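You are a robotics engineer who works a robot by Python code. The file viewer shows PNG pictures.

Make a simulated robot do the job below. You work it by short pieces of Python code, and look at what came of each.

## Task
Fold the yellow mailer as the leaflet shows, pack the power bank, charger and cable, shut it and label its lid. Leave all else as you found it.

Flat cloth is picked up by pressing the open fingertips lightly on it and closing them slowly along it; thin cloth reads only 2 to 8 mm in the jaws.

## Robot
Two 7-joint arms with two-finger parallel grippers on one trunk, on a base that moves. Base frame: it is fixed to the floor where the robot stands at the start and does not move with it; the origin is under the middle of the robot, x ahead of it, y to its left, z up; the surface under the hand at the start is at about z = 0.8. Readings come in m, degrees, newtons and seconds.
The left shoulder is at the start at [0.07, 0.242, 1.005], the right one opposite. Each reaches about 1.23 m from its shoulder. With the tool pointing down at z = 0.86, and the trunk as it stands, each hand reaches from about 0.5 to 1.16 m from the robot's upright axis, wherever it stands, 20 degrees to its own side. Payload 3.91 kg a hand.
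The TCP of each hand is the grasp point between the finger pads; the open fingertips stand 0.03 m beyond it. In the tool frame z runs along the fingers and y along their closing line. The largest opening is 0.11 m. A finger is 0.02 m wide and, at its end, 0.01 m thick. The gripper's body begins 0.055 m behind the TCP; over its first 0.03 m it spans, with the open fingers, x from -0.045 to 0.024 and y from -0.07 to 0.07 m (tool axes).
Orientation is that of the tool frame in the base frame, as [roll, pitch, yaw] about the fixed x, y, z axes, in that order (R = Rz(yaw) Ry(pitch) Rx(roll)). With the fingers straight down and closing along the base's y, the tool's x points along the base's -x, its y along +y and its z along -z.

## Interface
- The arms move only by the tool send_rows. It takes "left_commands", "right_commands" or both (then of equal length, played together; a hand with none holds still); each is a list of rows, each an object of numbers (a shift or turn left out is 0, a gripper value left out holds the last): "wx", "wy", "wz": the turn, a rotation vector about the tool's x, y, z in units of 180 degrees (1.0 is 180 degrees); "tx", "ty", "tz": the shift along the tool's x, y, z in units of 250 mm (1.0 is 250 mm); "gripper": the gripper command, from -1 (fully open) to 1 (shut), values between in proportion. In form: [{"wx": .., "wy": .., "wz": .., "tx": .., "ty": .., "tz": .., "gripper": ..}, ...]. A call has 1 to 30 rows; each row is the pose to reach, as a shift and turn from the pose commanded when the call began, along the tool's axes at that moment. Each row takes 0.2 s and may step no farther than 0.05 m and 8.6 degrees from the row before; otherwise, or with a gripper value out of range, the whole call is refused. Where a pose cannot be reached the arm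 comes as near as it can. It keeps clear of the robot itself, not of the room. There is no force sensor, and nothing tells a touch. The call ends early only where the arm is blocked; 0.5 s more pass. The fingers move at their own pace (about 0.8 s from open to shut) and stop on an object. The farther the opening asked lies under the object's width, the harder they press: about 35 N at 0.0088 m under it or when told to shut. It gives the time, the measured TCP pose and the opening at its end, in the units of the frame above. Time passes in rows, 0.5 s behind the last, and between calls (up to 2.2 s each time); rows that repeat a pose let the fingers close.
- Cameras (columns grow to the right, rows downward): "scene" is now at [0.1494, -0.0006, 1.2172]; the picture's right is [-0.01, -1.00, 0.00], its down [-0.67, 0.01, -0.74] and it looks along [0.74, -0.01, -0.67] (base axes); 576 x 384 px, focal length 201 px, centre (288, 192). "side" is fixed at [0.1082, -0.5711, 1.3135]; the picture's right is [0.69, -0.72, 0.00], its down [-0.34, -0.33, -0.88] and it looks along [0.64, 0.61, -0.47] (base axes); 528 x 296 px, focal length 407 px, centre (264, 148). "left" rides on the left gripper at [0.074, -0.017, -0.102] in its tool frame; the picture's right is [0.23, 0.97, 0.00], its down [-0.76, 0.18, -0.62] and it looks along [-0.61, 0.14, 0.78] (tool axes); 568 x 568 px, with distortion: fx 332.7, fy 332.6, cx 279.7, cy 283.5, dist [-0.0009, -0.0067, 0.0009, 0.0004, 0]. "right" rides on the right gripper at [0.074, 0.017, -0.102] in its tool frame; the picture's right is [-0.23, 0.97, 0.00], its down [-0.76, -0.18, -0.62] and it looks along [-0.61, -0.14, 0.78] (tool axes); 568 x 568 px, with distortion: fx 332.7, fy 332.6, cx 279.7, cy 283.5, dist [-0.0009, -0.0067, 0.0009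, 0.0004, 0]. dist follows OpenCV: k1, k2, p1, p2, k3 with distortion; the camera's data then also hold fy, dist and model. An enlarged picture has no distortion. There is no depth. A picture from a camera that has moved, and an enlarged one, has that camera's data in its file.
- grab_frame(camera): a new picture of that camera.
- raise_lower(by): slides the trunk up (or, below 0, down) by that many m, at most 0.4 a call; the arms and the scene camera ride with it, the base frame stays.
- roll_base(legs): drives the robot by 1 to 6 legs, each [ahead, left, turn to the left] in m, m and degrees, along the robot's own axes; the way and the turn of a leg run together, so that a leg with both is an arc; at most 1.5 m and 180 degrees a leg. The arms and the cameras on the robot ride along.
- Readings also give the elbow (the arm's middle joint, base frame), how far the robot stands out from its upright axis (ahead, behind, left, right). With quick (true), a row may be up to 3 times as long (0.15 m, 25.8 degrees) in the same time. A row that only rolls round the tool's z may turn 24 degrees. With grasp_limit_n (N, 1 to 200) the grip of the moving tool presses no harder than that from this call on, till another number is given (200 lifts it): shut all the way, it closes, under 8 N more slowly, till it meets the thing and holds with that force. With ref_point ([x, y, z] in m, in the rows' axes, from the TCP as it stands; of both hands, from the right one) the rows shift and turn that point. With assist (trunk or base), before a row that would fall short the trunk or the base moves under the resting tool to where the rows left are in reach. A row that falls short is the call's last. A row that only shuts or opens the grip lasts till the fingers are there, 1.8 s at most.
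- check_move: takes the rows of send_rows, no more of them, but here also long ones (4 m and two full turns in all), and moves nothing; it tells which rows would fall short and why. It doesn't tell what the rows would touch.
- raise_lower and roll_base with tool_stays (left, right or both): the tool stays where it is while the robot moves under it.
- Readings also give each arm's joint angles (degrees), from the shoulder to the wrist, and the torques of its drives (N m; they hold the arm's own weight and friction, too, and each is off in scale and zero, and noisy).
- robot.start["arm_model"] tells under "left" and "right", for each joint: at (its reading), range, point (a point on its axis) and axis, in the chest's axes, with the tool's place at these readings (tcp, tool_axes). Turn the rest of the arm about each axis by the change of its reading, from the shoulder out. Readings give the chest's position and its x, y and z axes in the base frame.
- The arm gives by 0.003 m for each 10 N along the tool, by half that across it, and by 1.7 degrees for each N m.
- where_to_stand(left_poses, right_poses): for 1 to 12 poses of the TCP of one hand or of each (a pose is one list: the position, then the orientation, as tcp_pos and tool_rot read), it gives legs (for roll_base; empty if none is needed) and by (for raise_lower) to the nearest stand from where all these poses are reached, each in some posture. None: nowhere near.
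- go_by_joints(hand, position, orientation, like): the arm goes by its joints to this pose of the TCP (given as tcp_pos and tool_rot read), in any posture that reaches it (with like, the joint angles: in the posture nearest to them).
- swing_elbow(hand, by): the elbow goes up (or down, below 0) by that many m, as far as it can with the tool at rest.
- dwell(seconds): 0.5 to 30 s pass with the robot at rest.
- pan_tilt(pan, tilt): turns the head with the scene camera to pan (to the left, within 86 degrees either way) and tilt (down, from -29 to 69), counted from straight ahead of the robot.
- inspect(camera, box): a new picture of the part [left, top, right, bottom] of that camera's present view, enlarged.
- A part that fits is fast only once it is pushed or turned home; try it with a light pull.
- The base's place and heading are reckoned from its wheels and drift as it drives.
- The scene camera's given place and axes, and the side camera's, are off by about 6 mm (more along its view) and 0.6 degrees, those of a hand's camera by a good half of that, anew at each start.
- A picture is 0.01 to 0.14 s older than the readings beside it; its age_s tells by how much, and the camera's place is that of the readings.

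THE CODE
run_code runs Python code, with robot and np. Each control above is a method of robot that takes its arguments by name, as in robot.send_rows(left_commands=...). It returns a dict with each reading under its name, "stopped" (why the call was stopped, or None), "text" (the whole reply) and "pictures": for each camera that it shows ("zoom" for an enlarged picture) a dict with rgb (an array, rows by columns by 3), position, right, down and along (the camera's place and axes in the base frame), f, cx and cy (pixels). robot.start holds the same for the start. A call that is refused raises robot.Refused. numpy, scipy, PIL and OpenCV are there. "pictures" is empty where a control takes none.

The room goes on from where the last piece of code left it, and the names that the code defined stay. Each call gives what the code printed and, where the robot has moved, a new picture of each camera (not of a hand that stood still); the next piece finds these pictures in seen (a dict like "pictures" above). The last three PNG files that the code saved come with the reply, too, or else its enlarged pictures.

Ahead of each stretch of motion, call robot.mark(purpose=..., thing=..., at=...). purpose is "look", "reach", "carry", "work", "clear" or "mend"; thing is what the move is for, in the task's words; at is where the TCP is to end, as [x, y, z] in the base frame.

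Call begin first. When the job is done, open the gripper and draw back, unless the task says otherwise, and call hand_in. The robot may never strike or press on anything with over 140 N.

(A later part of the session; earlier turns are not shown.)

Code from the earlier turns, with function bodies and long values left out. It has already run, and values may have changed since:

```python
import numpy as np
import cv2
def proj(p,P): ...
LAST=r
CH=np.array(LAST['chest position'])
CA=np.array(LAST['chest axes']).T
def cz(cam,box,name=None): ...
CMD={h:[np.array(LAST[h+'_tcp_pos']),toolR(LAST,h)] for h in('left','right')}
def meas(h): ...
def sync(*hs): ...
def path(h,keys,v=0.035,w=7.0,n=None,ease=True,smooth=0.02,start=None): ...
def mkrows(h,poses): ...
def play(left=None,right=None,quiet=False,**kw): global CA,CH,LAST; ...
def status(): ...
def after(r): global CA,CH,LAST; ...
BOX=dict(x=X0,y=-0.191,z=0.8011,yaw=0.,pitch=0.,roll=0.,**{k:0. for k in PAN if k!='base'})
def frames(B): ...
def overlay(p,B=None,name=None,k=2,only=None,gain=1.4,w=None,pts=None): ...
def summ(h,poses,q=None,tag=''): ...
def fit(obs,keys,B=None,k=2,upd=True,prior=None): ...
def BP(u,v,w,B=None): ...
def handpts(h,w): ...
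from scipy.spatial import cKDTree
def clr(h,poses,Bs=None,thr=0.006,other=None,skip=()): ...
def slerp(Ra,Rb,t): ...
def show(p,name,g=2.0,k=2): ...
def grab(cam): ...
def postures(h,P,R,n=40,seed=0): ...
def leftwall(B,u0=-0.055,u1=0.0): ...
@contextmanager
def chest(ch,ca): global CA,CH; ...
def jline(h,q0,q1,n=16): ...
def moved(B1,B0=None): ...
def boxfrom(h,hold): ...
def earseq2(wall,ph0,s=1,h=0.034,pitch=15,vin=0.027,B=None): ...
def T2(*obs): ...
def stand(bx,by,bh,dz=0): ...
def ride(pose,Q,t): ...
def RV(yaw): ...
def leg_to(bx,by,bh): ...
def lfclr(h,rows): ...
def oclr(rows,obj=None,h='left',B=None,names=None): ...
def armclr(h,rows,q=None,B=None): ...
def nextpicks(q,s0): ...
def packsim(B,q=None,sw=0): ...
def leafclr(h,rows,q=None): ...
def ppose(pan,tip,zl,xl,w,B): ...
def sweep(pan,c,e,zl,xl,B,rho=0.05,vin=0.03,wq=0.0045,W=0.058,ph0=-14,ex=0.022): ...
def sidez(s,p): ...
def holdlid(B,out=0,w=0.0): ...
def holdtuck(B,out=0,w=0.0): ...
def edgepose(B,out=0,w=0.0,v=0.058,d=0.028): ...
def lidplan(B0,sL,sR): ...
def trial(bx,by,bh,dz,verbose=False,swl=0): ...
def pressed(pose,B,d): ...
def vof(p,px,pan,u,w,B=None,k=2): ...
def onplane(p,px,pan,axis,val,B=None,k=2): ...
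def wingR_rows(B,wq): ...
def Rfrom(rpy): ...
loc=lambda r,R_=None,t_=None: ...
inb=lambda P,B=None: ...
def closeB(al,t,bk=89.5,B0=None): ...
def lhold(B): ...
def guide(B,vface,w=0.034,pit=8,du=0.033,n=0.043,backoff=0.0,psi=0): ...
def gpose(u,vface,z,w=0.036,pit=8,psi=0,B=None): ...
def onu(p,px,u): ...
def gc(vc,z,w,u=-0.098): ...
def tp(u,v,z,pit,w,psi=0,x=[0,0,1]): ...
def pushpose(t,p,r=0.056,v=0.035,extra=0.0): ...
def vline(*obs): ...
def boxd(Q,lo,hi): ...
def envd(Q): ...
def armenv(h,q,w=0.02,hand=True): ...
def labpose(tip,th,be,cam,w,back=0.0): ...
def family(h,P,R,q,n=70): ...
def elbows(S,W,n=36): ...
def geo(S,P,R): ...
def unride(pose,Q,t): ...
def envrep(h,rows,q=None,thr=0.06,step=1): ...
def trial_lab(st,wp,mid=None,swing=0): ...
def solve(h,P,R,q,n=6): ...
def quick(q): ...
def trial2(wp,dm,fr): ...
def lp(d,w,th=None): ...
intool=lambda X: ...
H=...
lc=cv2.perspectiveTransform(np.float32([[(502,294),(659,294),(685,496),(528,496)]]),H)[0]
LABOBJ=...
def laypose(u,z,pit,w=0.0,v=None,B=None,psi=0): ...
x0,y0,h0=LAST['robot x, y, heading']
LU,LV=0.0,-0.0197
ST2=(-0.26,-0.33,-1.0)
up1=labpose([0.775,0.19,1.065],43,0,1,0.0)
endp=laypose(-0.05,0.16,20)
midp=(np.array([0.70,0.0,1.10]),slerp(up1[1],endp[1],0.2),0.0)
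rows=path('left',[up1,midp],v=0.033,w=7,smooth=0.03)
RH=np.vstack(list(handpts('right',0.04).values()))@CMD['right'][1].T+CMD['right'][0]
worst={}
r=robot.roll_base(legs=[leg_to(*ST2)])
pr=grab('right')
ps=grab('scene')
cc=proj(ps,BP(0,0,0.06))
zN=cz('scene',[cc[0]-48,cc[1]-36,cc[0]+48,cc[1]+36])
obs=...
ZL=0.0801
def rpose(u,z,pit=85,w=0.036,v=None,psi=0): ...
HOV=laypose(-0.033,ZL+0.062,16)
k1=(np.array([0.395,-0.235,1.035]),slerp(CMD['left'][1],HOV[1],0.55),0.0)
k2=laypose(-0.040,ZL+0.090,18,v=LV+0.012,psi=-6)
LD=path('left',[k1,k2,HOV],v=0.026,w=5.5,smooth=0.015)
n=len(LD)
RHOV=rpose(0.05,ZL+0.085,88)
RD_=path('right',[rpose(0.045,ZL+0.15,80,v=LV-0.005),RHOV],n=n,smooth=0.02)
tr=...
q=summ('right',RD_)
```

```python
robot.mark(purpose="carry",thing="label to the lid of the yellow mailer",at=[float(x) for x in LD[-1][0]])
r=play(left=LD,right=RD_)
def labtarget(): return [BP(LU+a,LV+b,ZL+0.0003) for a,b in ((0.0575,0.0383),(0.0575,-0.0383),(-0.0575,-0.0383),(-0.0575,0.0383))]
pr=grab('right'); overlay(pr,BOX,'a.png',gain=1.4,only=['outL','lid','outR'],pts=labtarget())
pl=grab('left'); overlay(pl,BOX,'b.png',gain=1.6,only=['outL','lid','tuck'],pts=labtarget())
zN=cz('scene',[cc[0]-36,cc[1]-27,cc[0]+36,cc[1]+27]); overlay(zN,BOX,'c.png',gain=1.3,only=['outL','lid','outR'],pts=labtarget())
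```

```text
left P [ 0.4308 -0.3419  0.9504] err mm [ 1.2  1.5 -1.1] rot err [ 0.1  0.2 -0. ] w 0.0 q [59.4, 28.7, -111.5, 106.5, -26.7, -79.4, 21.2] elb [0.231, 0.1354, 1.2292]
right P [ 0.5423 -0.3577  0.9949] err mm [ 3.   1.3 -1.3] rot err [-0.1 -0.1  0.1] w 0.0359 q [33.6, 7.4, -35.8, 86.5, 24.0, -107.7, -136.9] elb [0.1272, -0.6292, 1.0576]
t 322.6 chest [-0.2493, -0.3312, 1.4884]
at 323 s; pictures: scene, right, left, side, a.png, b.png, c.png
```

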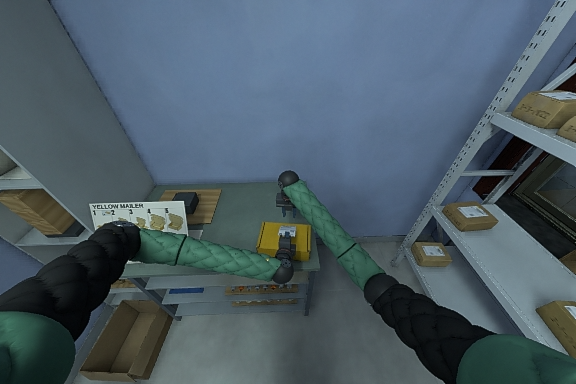

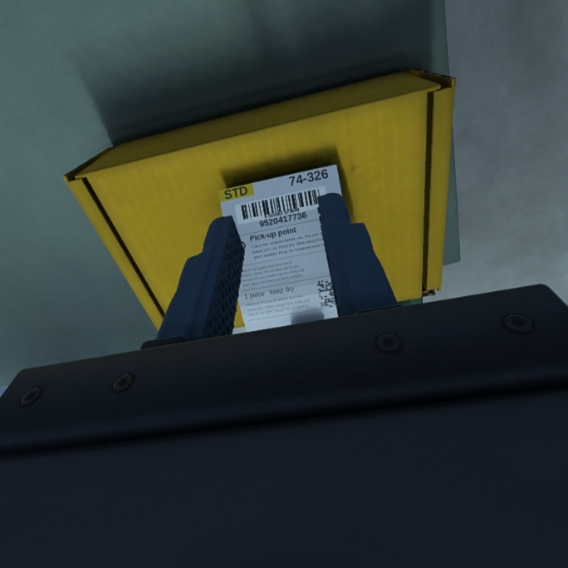

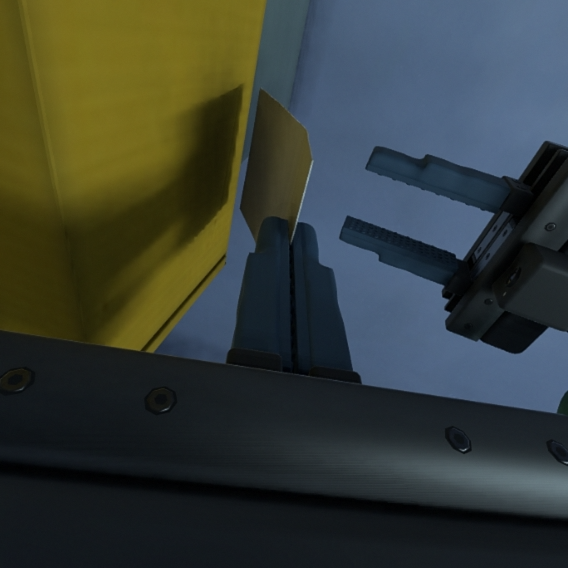

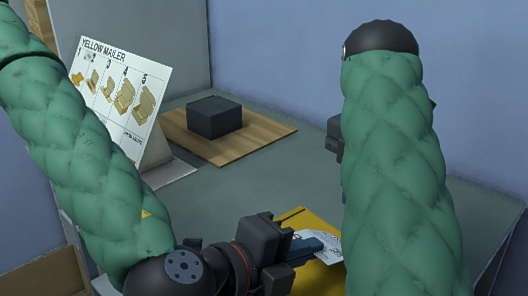

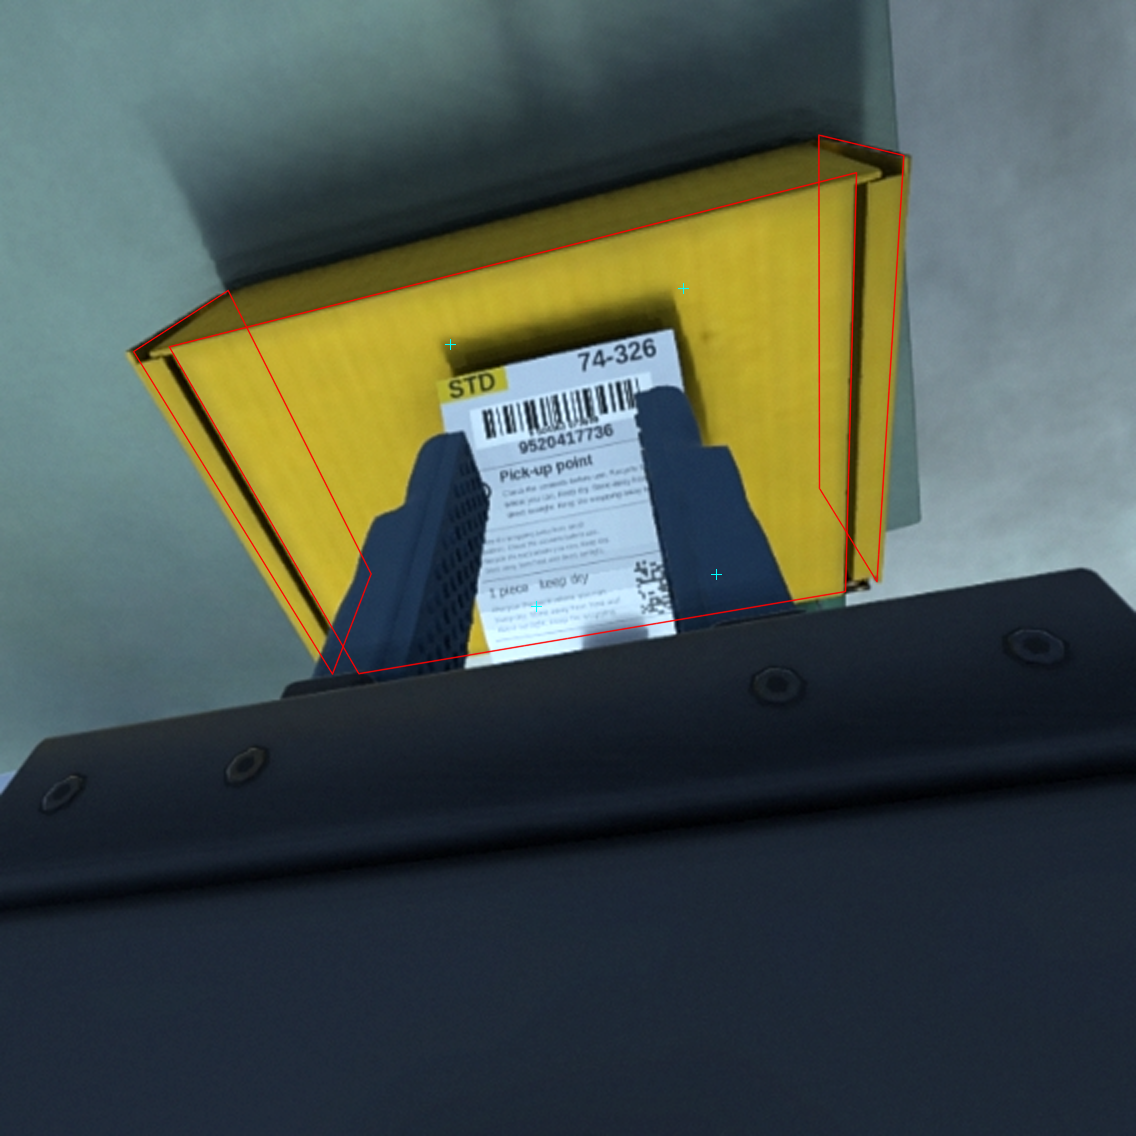

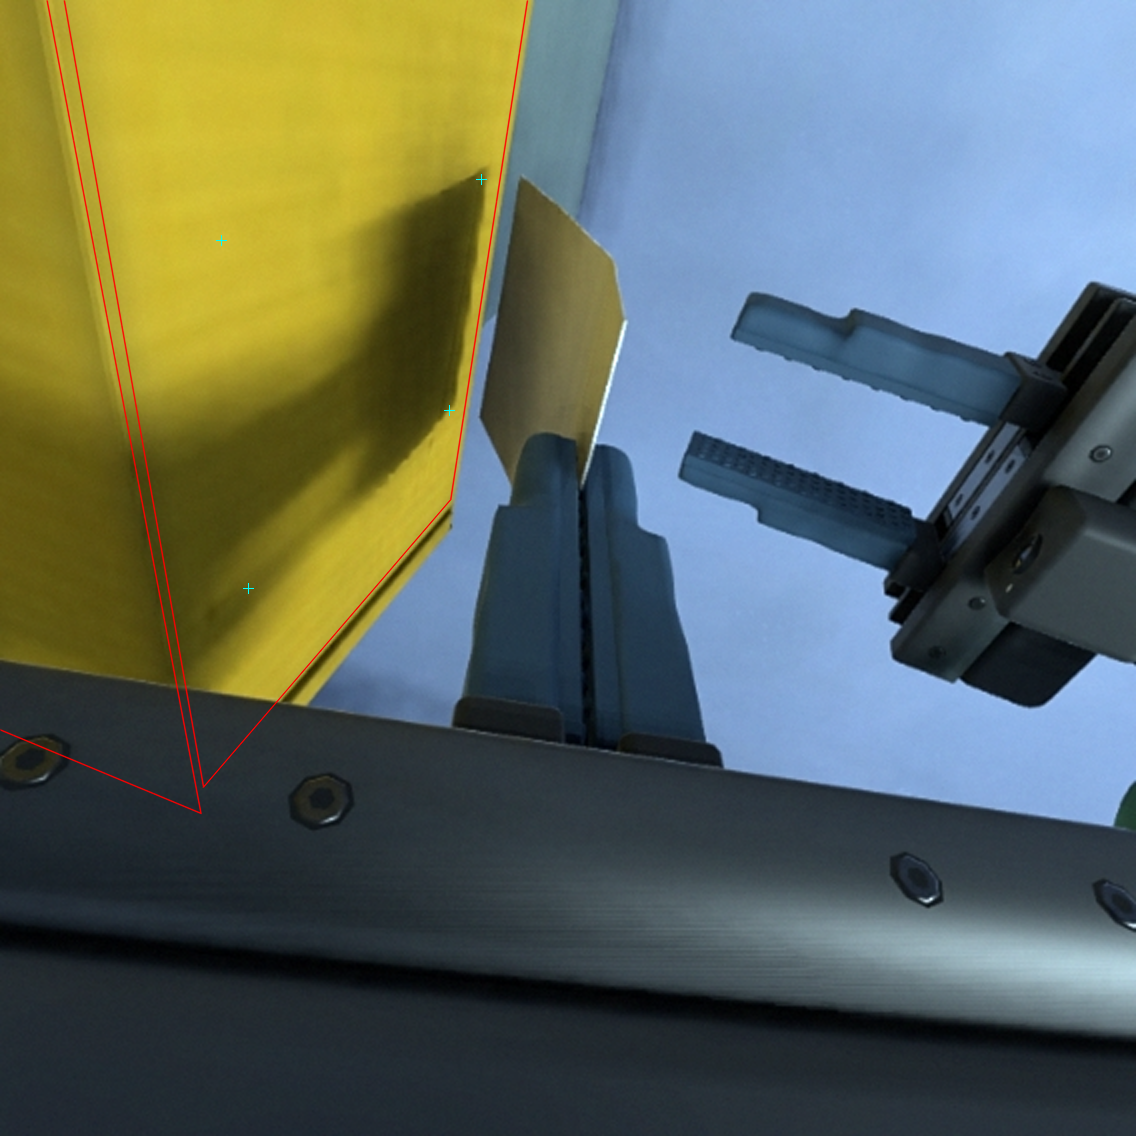

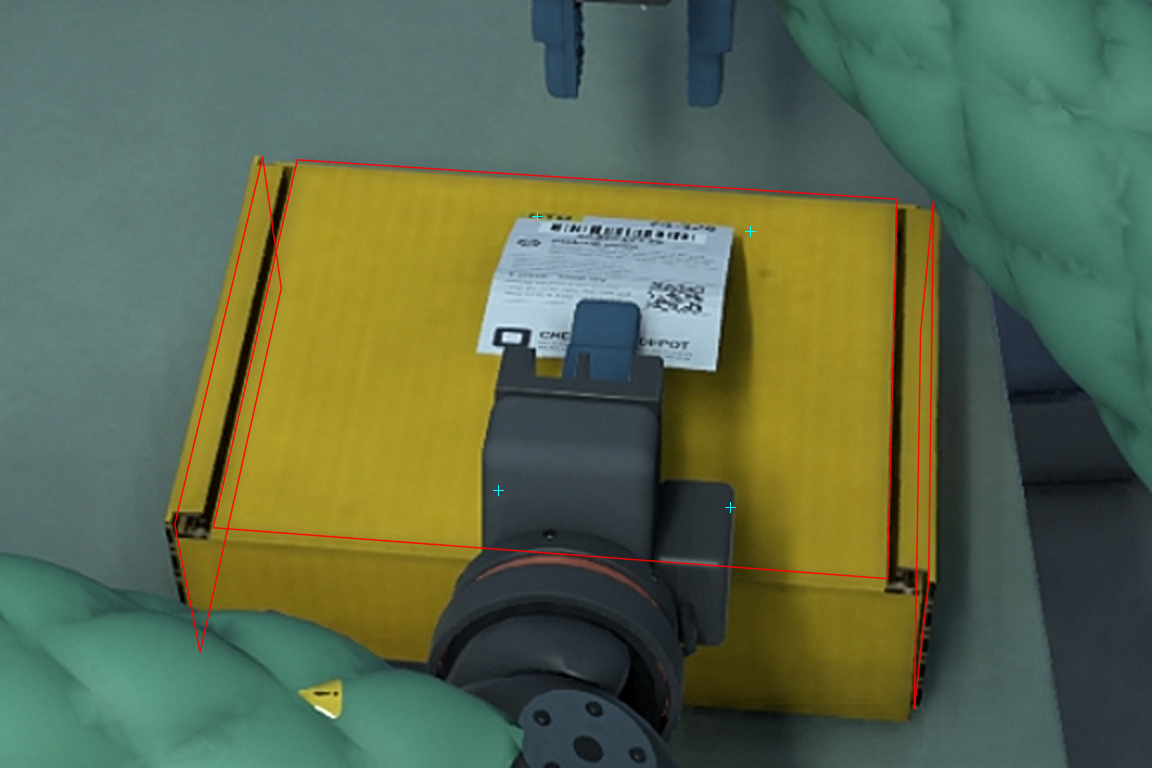

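```python
for k,obs_ in (('freeL',[(pr,438,381),(pl,521,177)]),('freeR',[(pr,673,329),(pl,480,417)]),('freeR2',[(pr,673,329),(zN,735,226)]),('heldL',[(zN,477,353),(pl,627,321)])):
    X,e=T2(*obs_); print(k,np.round((inb(X)-[0,0,ZL])*1000,1),e)
for px in ((477,353),(716,369)): print(np.round(onplane(zN,px,'base',2,ZL+0.0655)*1000,1))
Pm,Rm=meas('left'); print('left tip',np.round((inb(Pm+Rm[:,2]*0.03)-[0,0,ZL])*1000,1), np.round(frames(BOX)['base'][0].T@Rm,3))
# lid outline as each camera sees it
for nm,p_,pxs in (('scene',zN,[(256,157),(936,204),(935,580),(167,521)]),('right',pr,[(130,353),(908,157),(882,582)])):
    print(nm,[np.round(onplane(p_,px,'base',2,0.0785)*1000,1)[:2].tolist() for px in pxs])
```

```text
freeL [51.2 23.1 14.1] [0.0002, 0.0002]
freeR [ 50.4 -52.3  14.4] [0.0004, 0.0004]
freeR2 [ 49.9 -52.5  12. ] [0.0003, 0.0003]
heldL [-51.5  24.3  67. ] [0.0007, 0.0007]
[-50.8  23.8 145.6]
[-50.4 -52.  145.6]
left tip [-32.  -16.9  60.8] [[ 0.     0.279  0.96 ]
 [ 1.    -0.002  0.   ]
 [ 0.002  0.96  -0.279]]
scene [[78.1, 125.6], [77.0, -124.1], [-77.5, -125.3], [-77.1, 126.0]]
right [[78.5, 124.5], [78.0, -124.3], [-78.3, -125.1]]
at 323 s; pictures: none, as the robot has not moved
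```

```python
VH=-0.0235
LE=[laypose(u,ZL+z,p,v=v) for u,z,p,v in ((-0.0305,0.0595,16,-0.0215),(-0.027,0.055,16,VH),(-0.026,0.049,16,VH),(-0.0295,0.041,15.5,VH),(-0.034,0.032,14.5,VH),(-0.037,0.023,13.5,VH),(-0.0388,0.016,12.5,VH),(-0.0393,0.013,12,VH))]
RE=path('right',[rpose(0.045,ZL+0.035,90)],n=len(LE))
clr('left',LE,BOX,thr=0.004,other=RE)
robot.mark(purpose="carry",thing="label (lay it on the lid)",at=[float(x) for x in LE[-1][0]])
r=play(left=LE,right=RE)
pr=grab('right'); overlay(pr,BOX,'a.png',gain=1.4,only=['outL','lid','outR'],pts=labtarget())
zl=cz('left',[200,60,380,280]); show(zl,'b.png',g=2.0,k=2)
zN=cz('scene',[cc[0]-36,cc[1]-27,cc[0]+36,cc[1]+27]); overlay(zN,BOX,'c.png',gain=1.3,only=['outL','lid','outR'],pts=labtarget())
```

```text
left 7 f-:lid 4
left P [ 0.4219 -0.3474  0.8989] err mm [-0.3  0.  -1.5] rot err [0.2 0.3 0.1] w 0.0 q [55.9, 26.1, -113.6, 100.2, -33.7, -80.4, 25.9] elb [0.2228, 0.1093, 1.1949]
right P [ 0.5389 -0.3585  0.9448] err mm [ 3.5 -0.  -1.4] rot err [-0.  -0.3  0.1] w 0.0359 q [31.9, 7.0, -36.0, 82.6, 23.6, -104.1, -138.1] elb [0.1151, -0.624, 1.0507]
t 325.4 chest [-0.2495, -0.3313, 1.4887]
at 325 s; pictures: scene, right, left, side, a.png, b.png, c.png
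```

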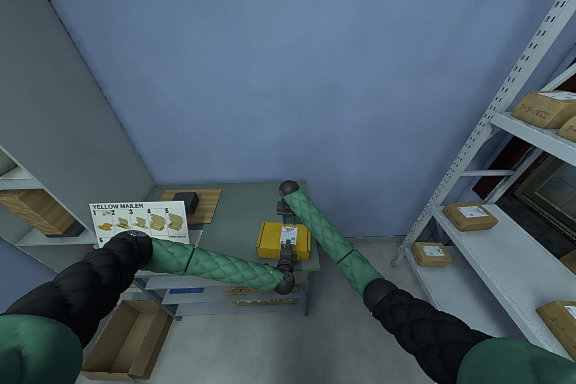

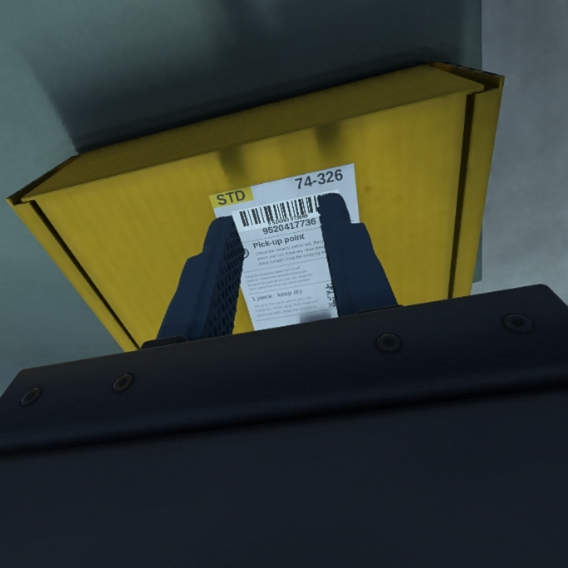

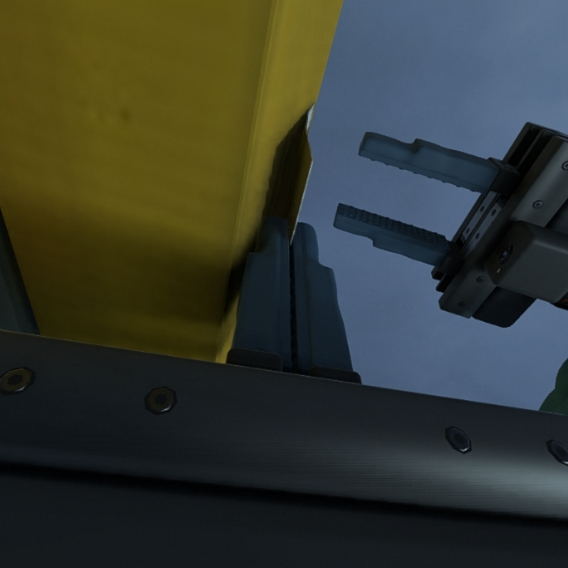

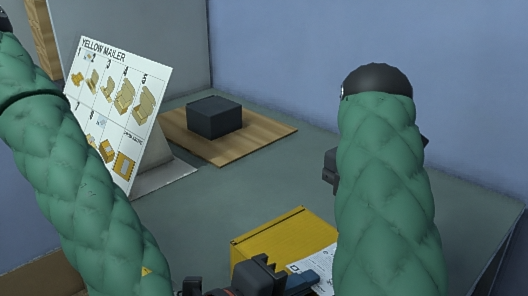

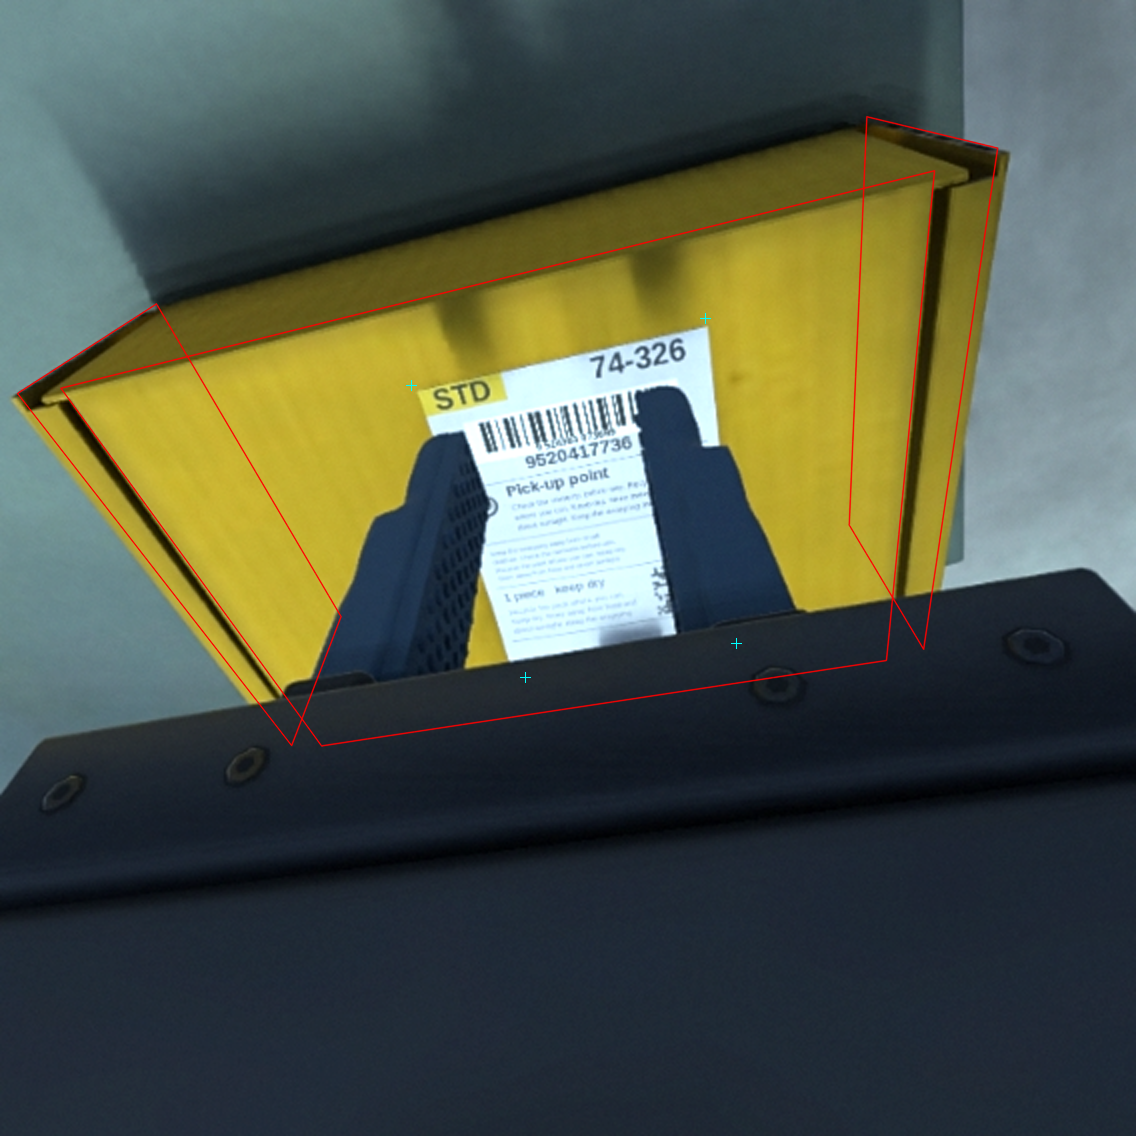

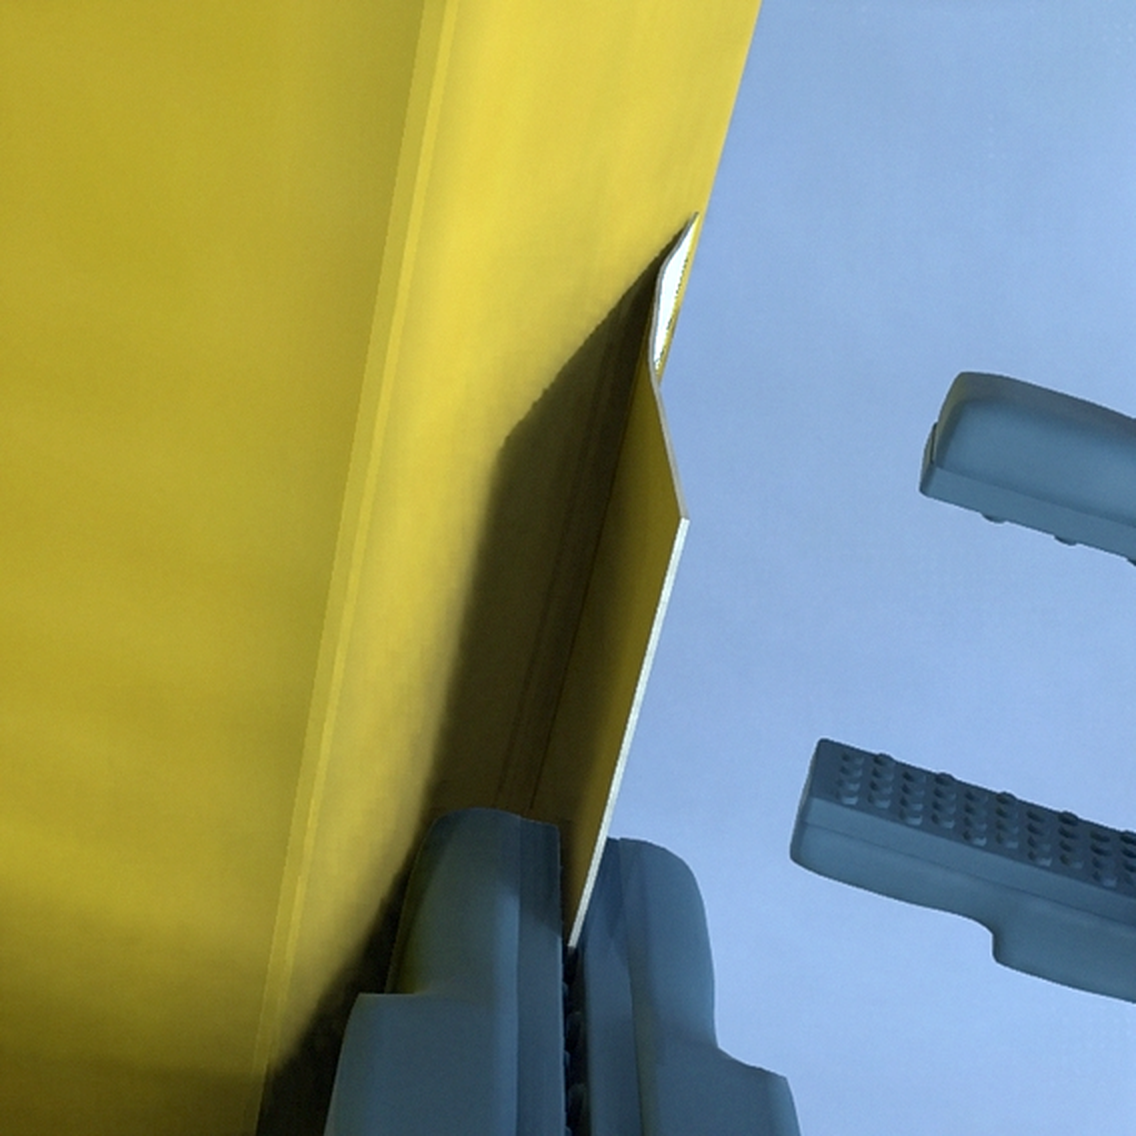

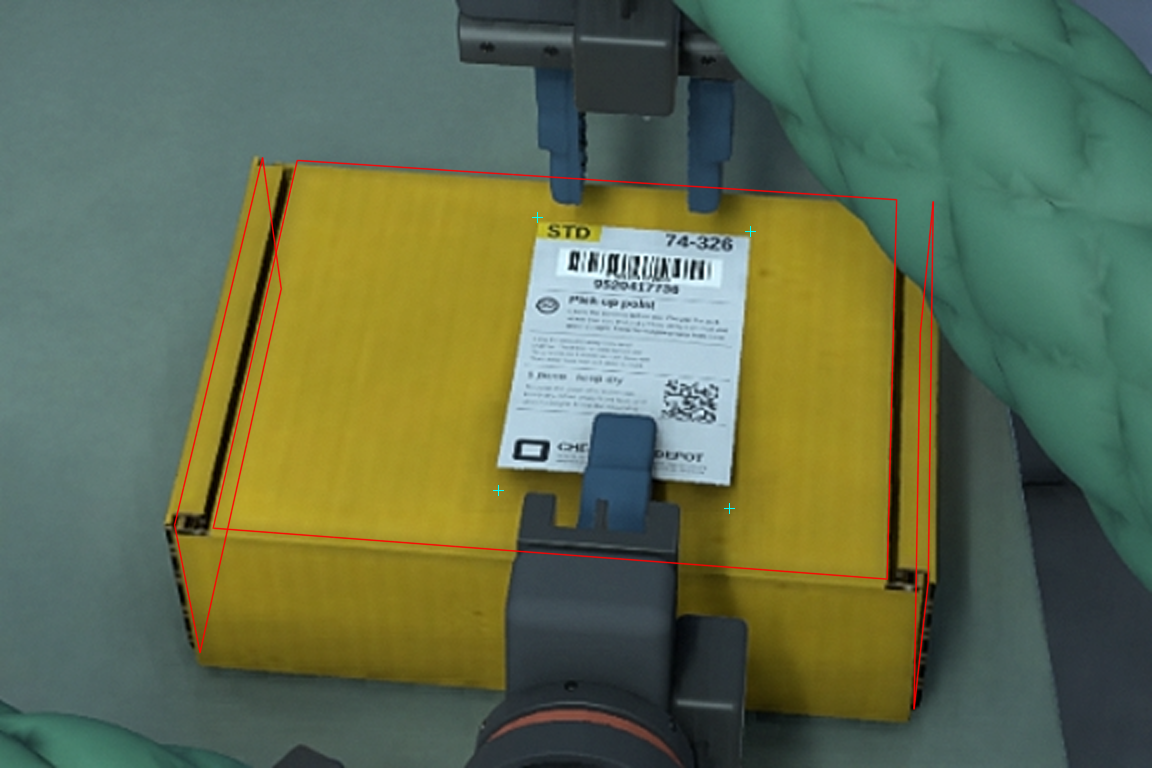

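```python
RP=[rpose(0.041,ZL+z,90) for z in (0.022,0.008,0.001,-0.002,-0.002)]
robot.mark(purpose="work",thing="label (press its far end on the lid)",at=[float(x) for x in RP[-1][0]])
r=play(right=RP)
LF_=[laypose(-0.0393,ZL+0.0165,12,w=0.008,v=VH),laypose(-0.0405,ZL+0.0195,12,w=0.014,v=VH),laypose(-0.052,ZL+0.020,12,w=0.014,v=VH),laypose(-0.070,ZL+0.022,12,w=0.014,v=VH),laypose(-0.095,ZL+0.030,13,w=0.02,v=VH+0.006),laypose(-0.112,ZL+0.040,14,w=0.025,v=VH+0.016)]
clr('left',LF_,BOX,thr=0.003,other=[RP[-1]])
robot.mark(purpose="clear",thing="label",at=[float(x) for x in LF_[-1][0]])
r=play(left=LF_)
zl=cz('left',[120,0,400,300]); show(zl,'b.png',g=2.0,k=2)
zN=cz('scene',[cc[0]-36,cc[1]-27,cc[0]+36,cc[1]+27]); overlay(zN,BOX,'c.png',gain=1.3,only=['outL','lid','outR'],pts=labtarget())
```

```text
left P [ 0.4222 -0.3475  0.8991] err mm [ 0.  -0.1 -1.3] rot err [0.2 0.2 0.1] w 0.0 q [55.8, 26.1, -113.6, 100.0, -33.7, -80.2, 26.0] elb [0.223, 0.1104, 1.1982]
right P [ 0.5341 -0.3586  0.9113] err mm [ 2.7 -0.6  2.1] rot err [ 0.1 -0.3  0.2] w 0.0363 q [30.6, 6.7, -36.1, 80.2, 22.5, -101.0, -139.1] elb [0.1028, -0.6226, 1.0408]
t 326.5 chest [-0.2499, -0.3323, 1.4895]
left P [ 0.3532 -0.3221  0.9268] err mm [ 0.8  0.  -1.7] rot err [-0.1  0.  -0.1] w 0.0255 q [55.3, 30.6, -115.0, 110.7, -34.5, -85.5, 23.0] elb [0.2047, 0.1479, 1.2027]
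right P [ 0.5339 -0.3584  0.9112] err mm [ 2.5 -0.4  2. ] rot err [-0.  -0.2  0.2] w 0.0361 q [30.7, 6.7, -36.1, 80.2, 22.6, -101.1, -139.1] elb [0.1028, -0.6203, 1.0402]
t 328.3 chest [-0.2501, -0.3306, 1.4884]
at 328 s; pictures: scene, right, left, side, b.png, c.png
```

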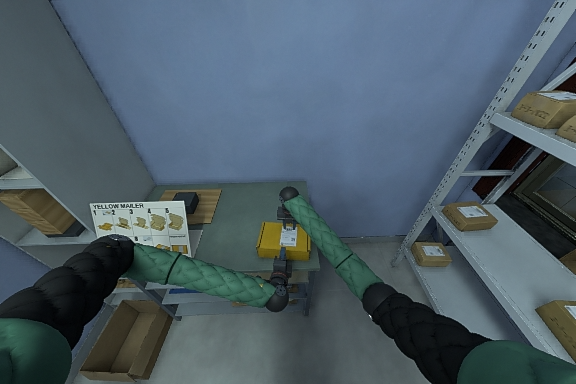

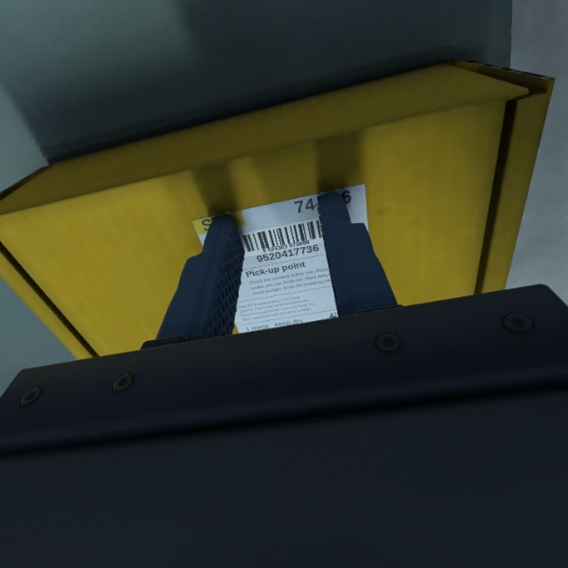

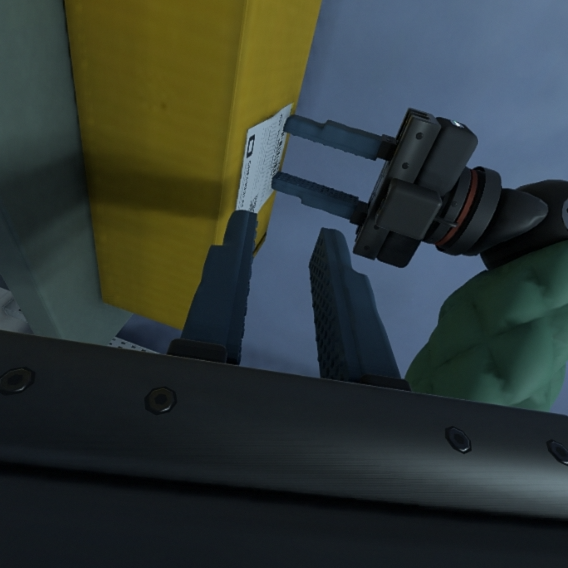

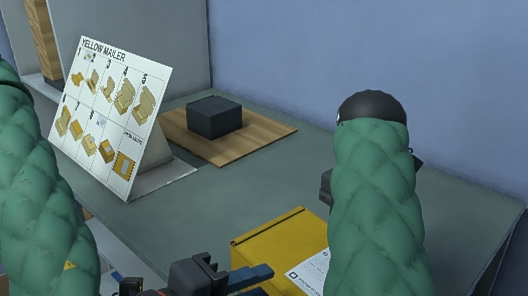

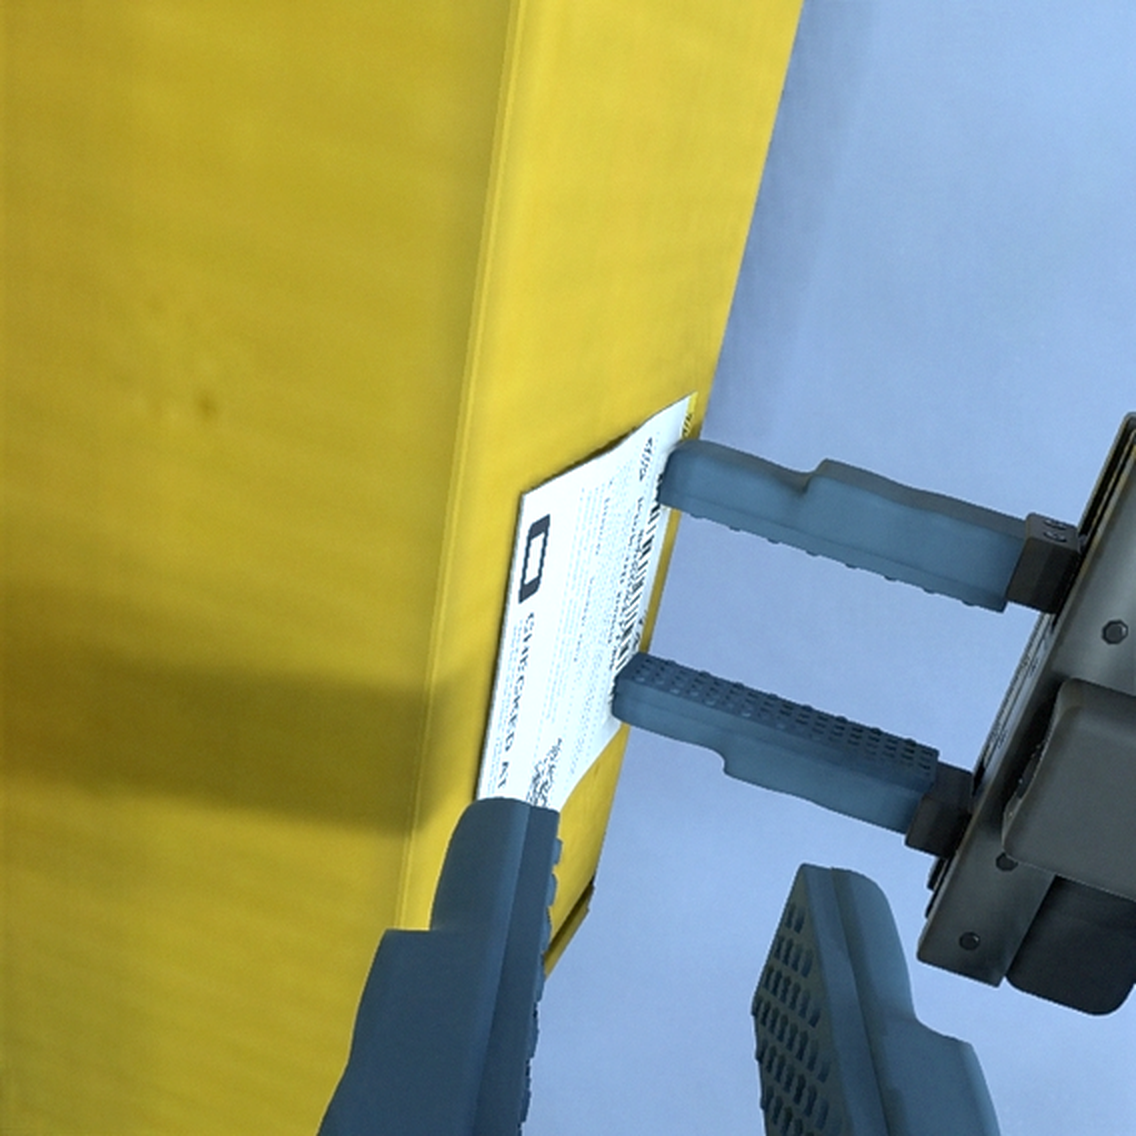

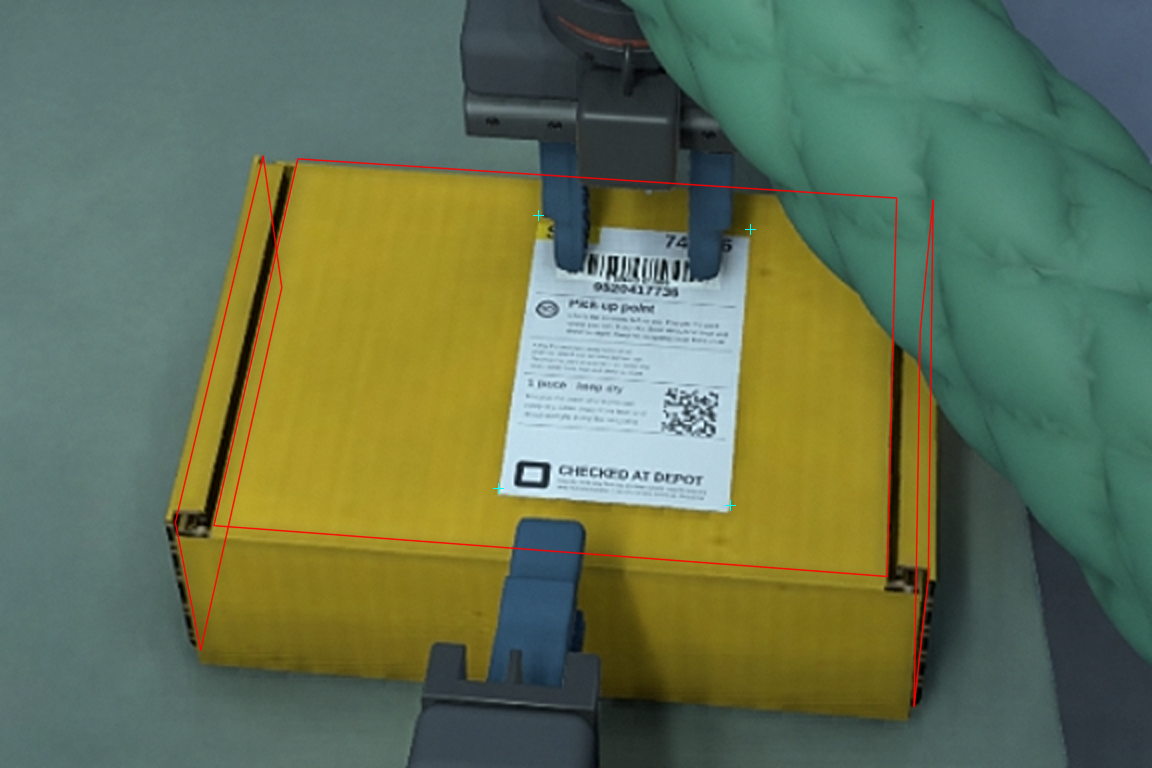

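```python
RQ=[]; u0=0.041
for u1 in (0.020,-0.002,-0.024,-0.047):
    RQ+=[rpose(u0-0.002,ZL+0.008,90),rpose(u1+0.003,ZL+0.009,90),rpose(u1,ZL+0.001,90),rpose(u1,ZL-0.003,90),rpose(u1,ZL-0.003,90)]; u0=u1
clr('right',RQ,BOX,thr=-1,other=[LF_[-1]]); summ('right',RQ)
robot.mark(purpose="work",thing="label (press it down along its length)",at=[float(x) for x in RQ[-1][0]])
r=play(right=RQ)
zl=cz('left',[220,80,320,230]); show(zl,'b.png',g=1.7,k=2)
zN=cz('scene',[cc[0]-36,cc[1]-27,cc[0]+36,cc[1]+27]); overlay(zN,BOX,'c.png',gain=1.3,only=['outL','lid','outR'],pts=labtarget())
pr=grab('right'); show(pr,'a.png',g=1.2,k=2)
```

```text
right 20 end [  23.    9.  -38.   91.   21. -104. -135.] margin [ 89.  30. 109.  52. 141.   9.  33.] err 0.0 elb [ 0.05 -0.64  1.01] leaf 0.406 maxstep 3.0
left P [ 0.3527 -0.322   0.927 ] err mm [ 0.3  0.1 -1.5] rot err [-0.1 -0.1 -0.1] w 0.0255 q [55.2, 30.5, -115.0, 110.6, -34.5, -85.5, 23.1] elb [0.2047, 0.1479, 1.2027]
right P [ 0.4468 -0.3468  0.9103] err mm [ 2.7 -0.3  2.1] rot err [ 0.1 -0.   0.1] w 0.0361 q [23.8, 9.0, -38.0, 92.1, 21.7, -104.8, -134.2] elb [0.0443, -0.6446, 1.0056]
t 332.4 chest [-0.2505, -0.3325, 1.488]
at 332 s; pictures: scene, right, side, b.png, c.png, a.png
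```

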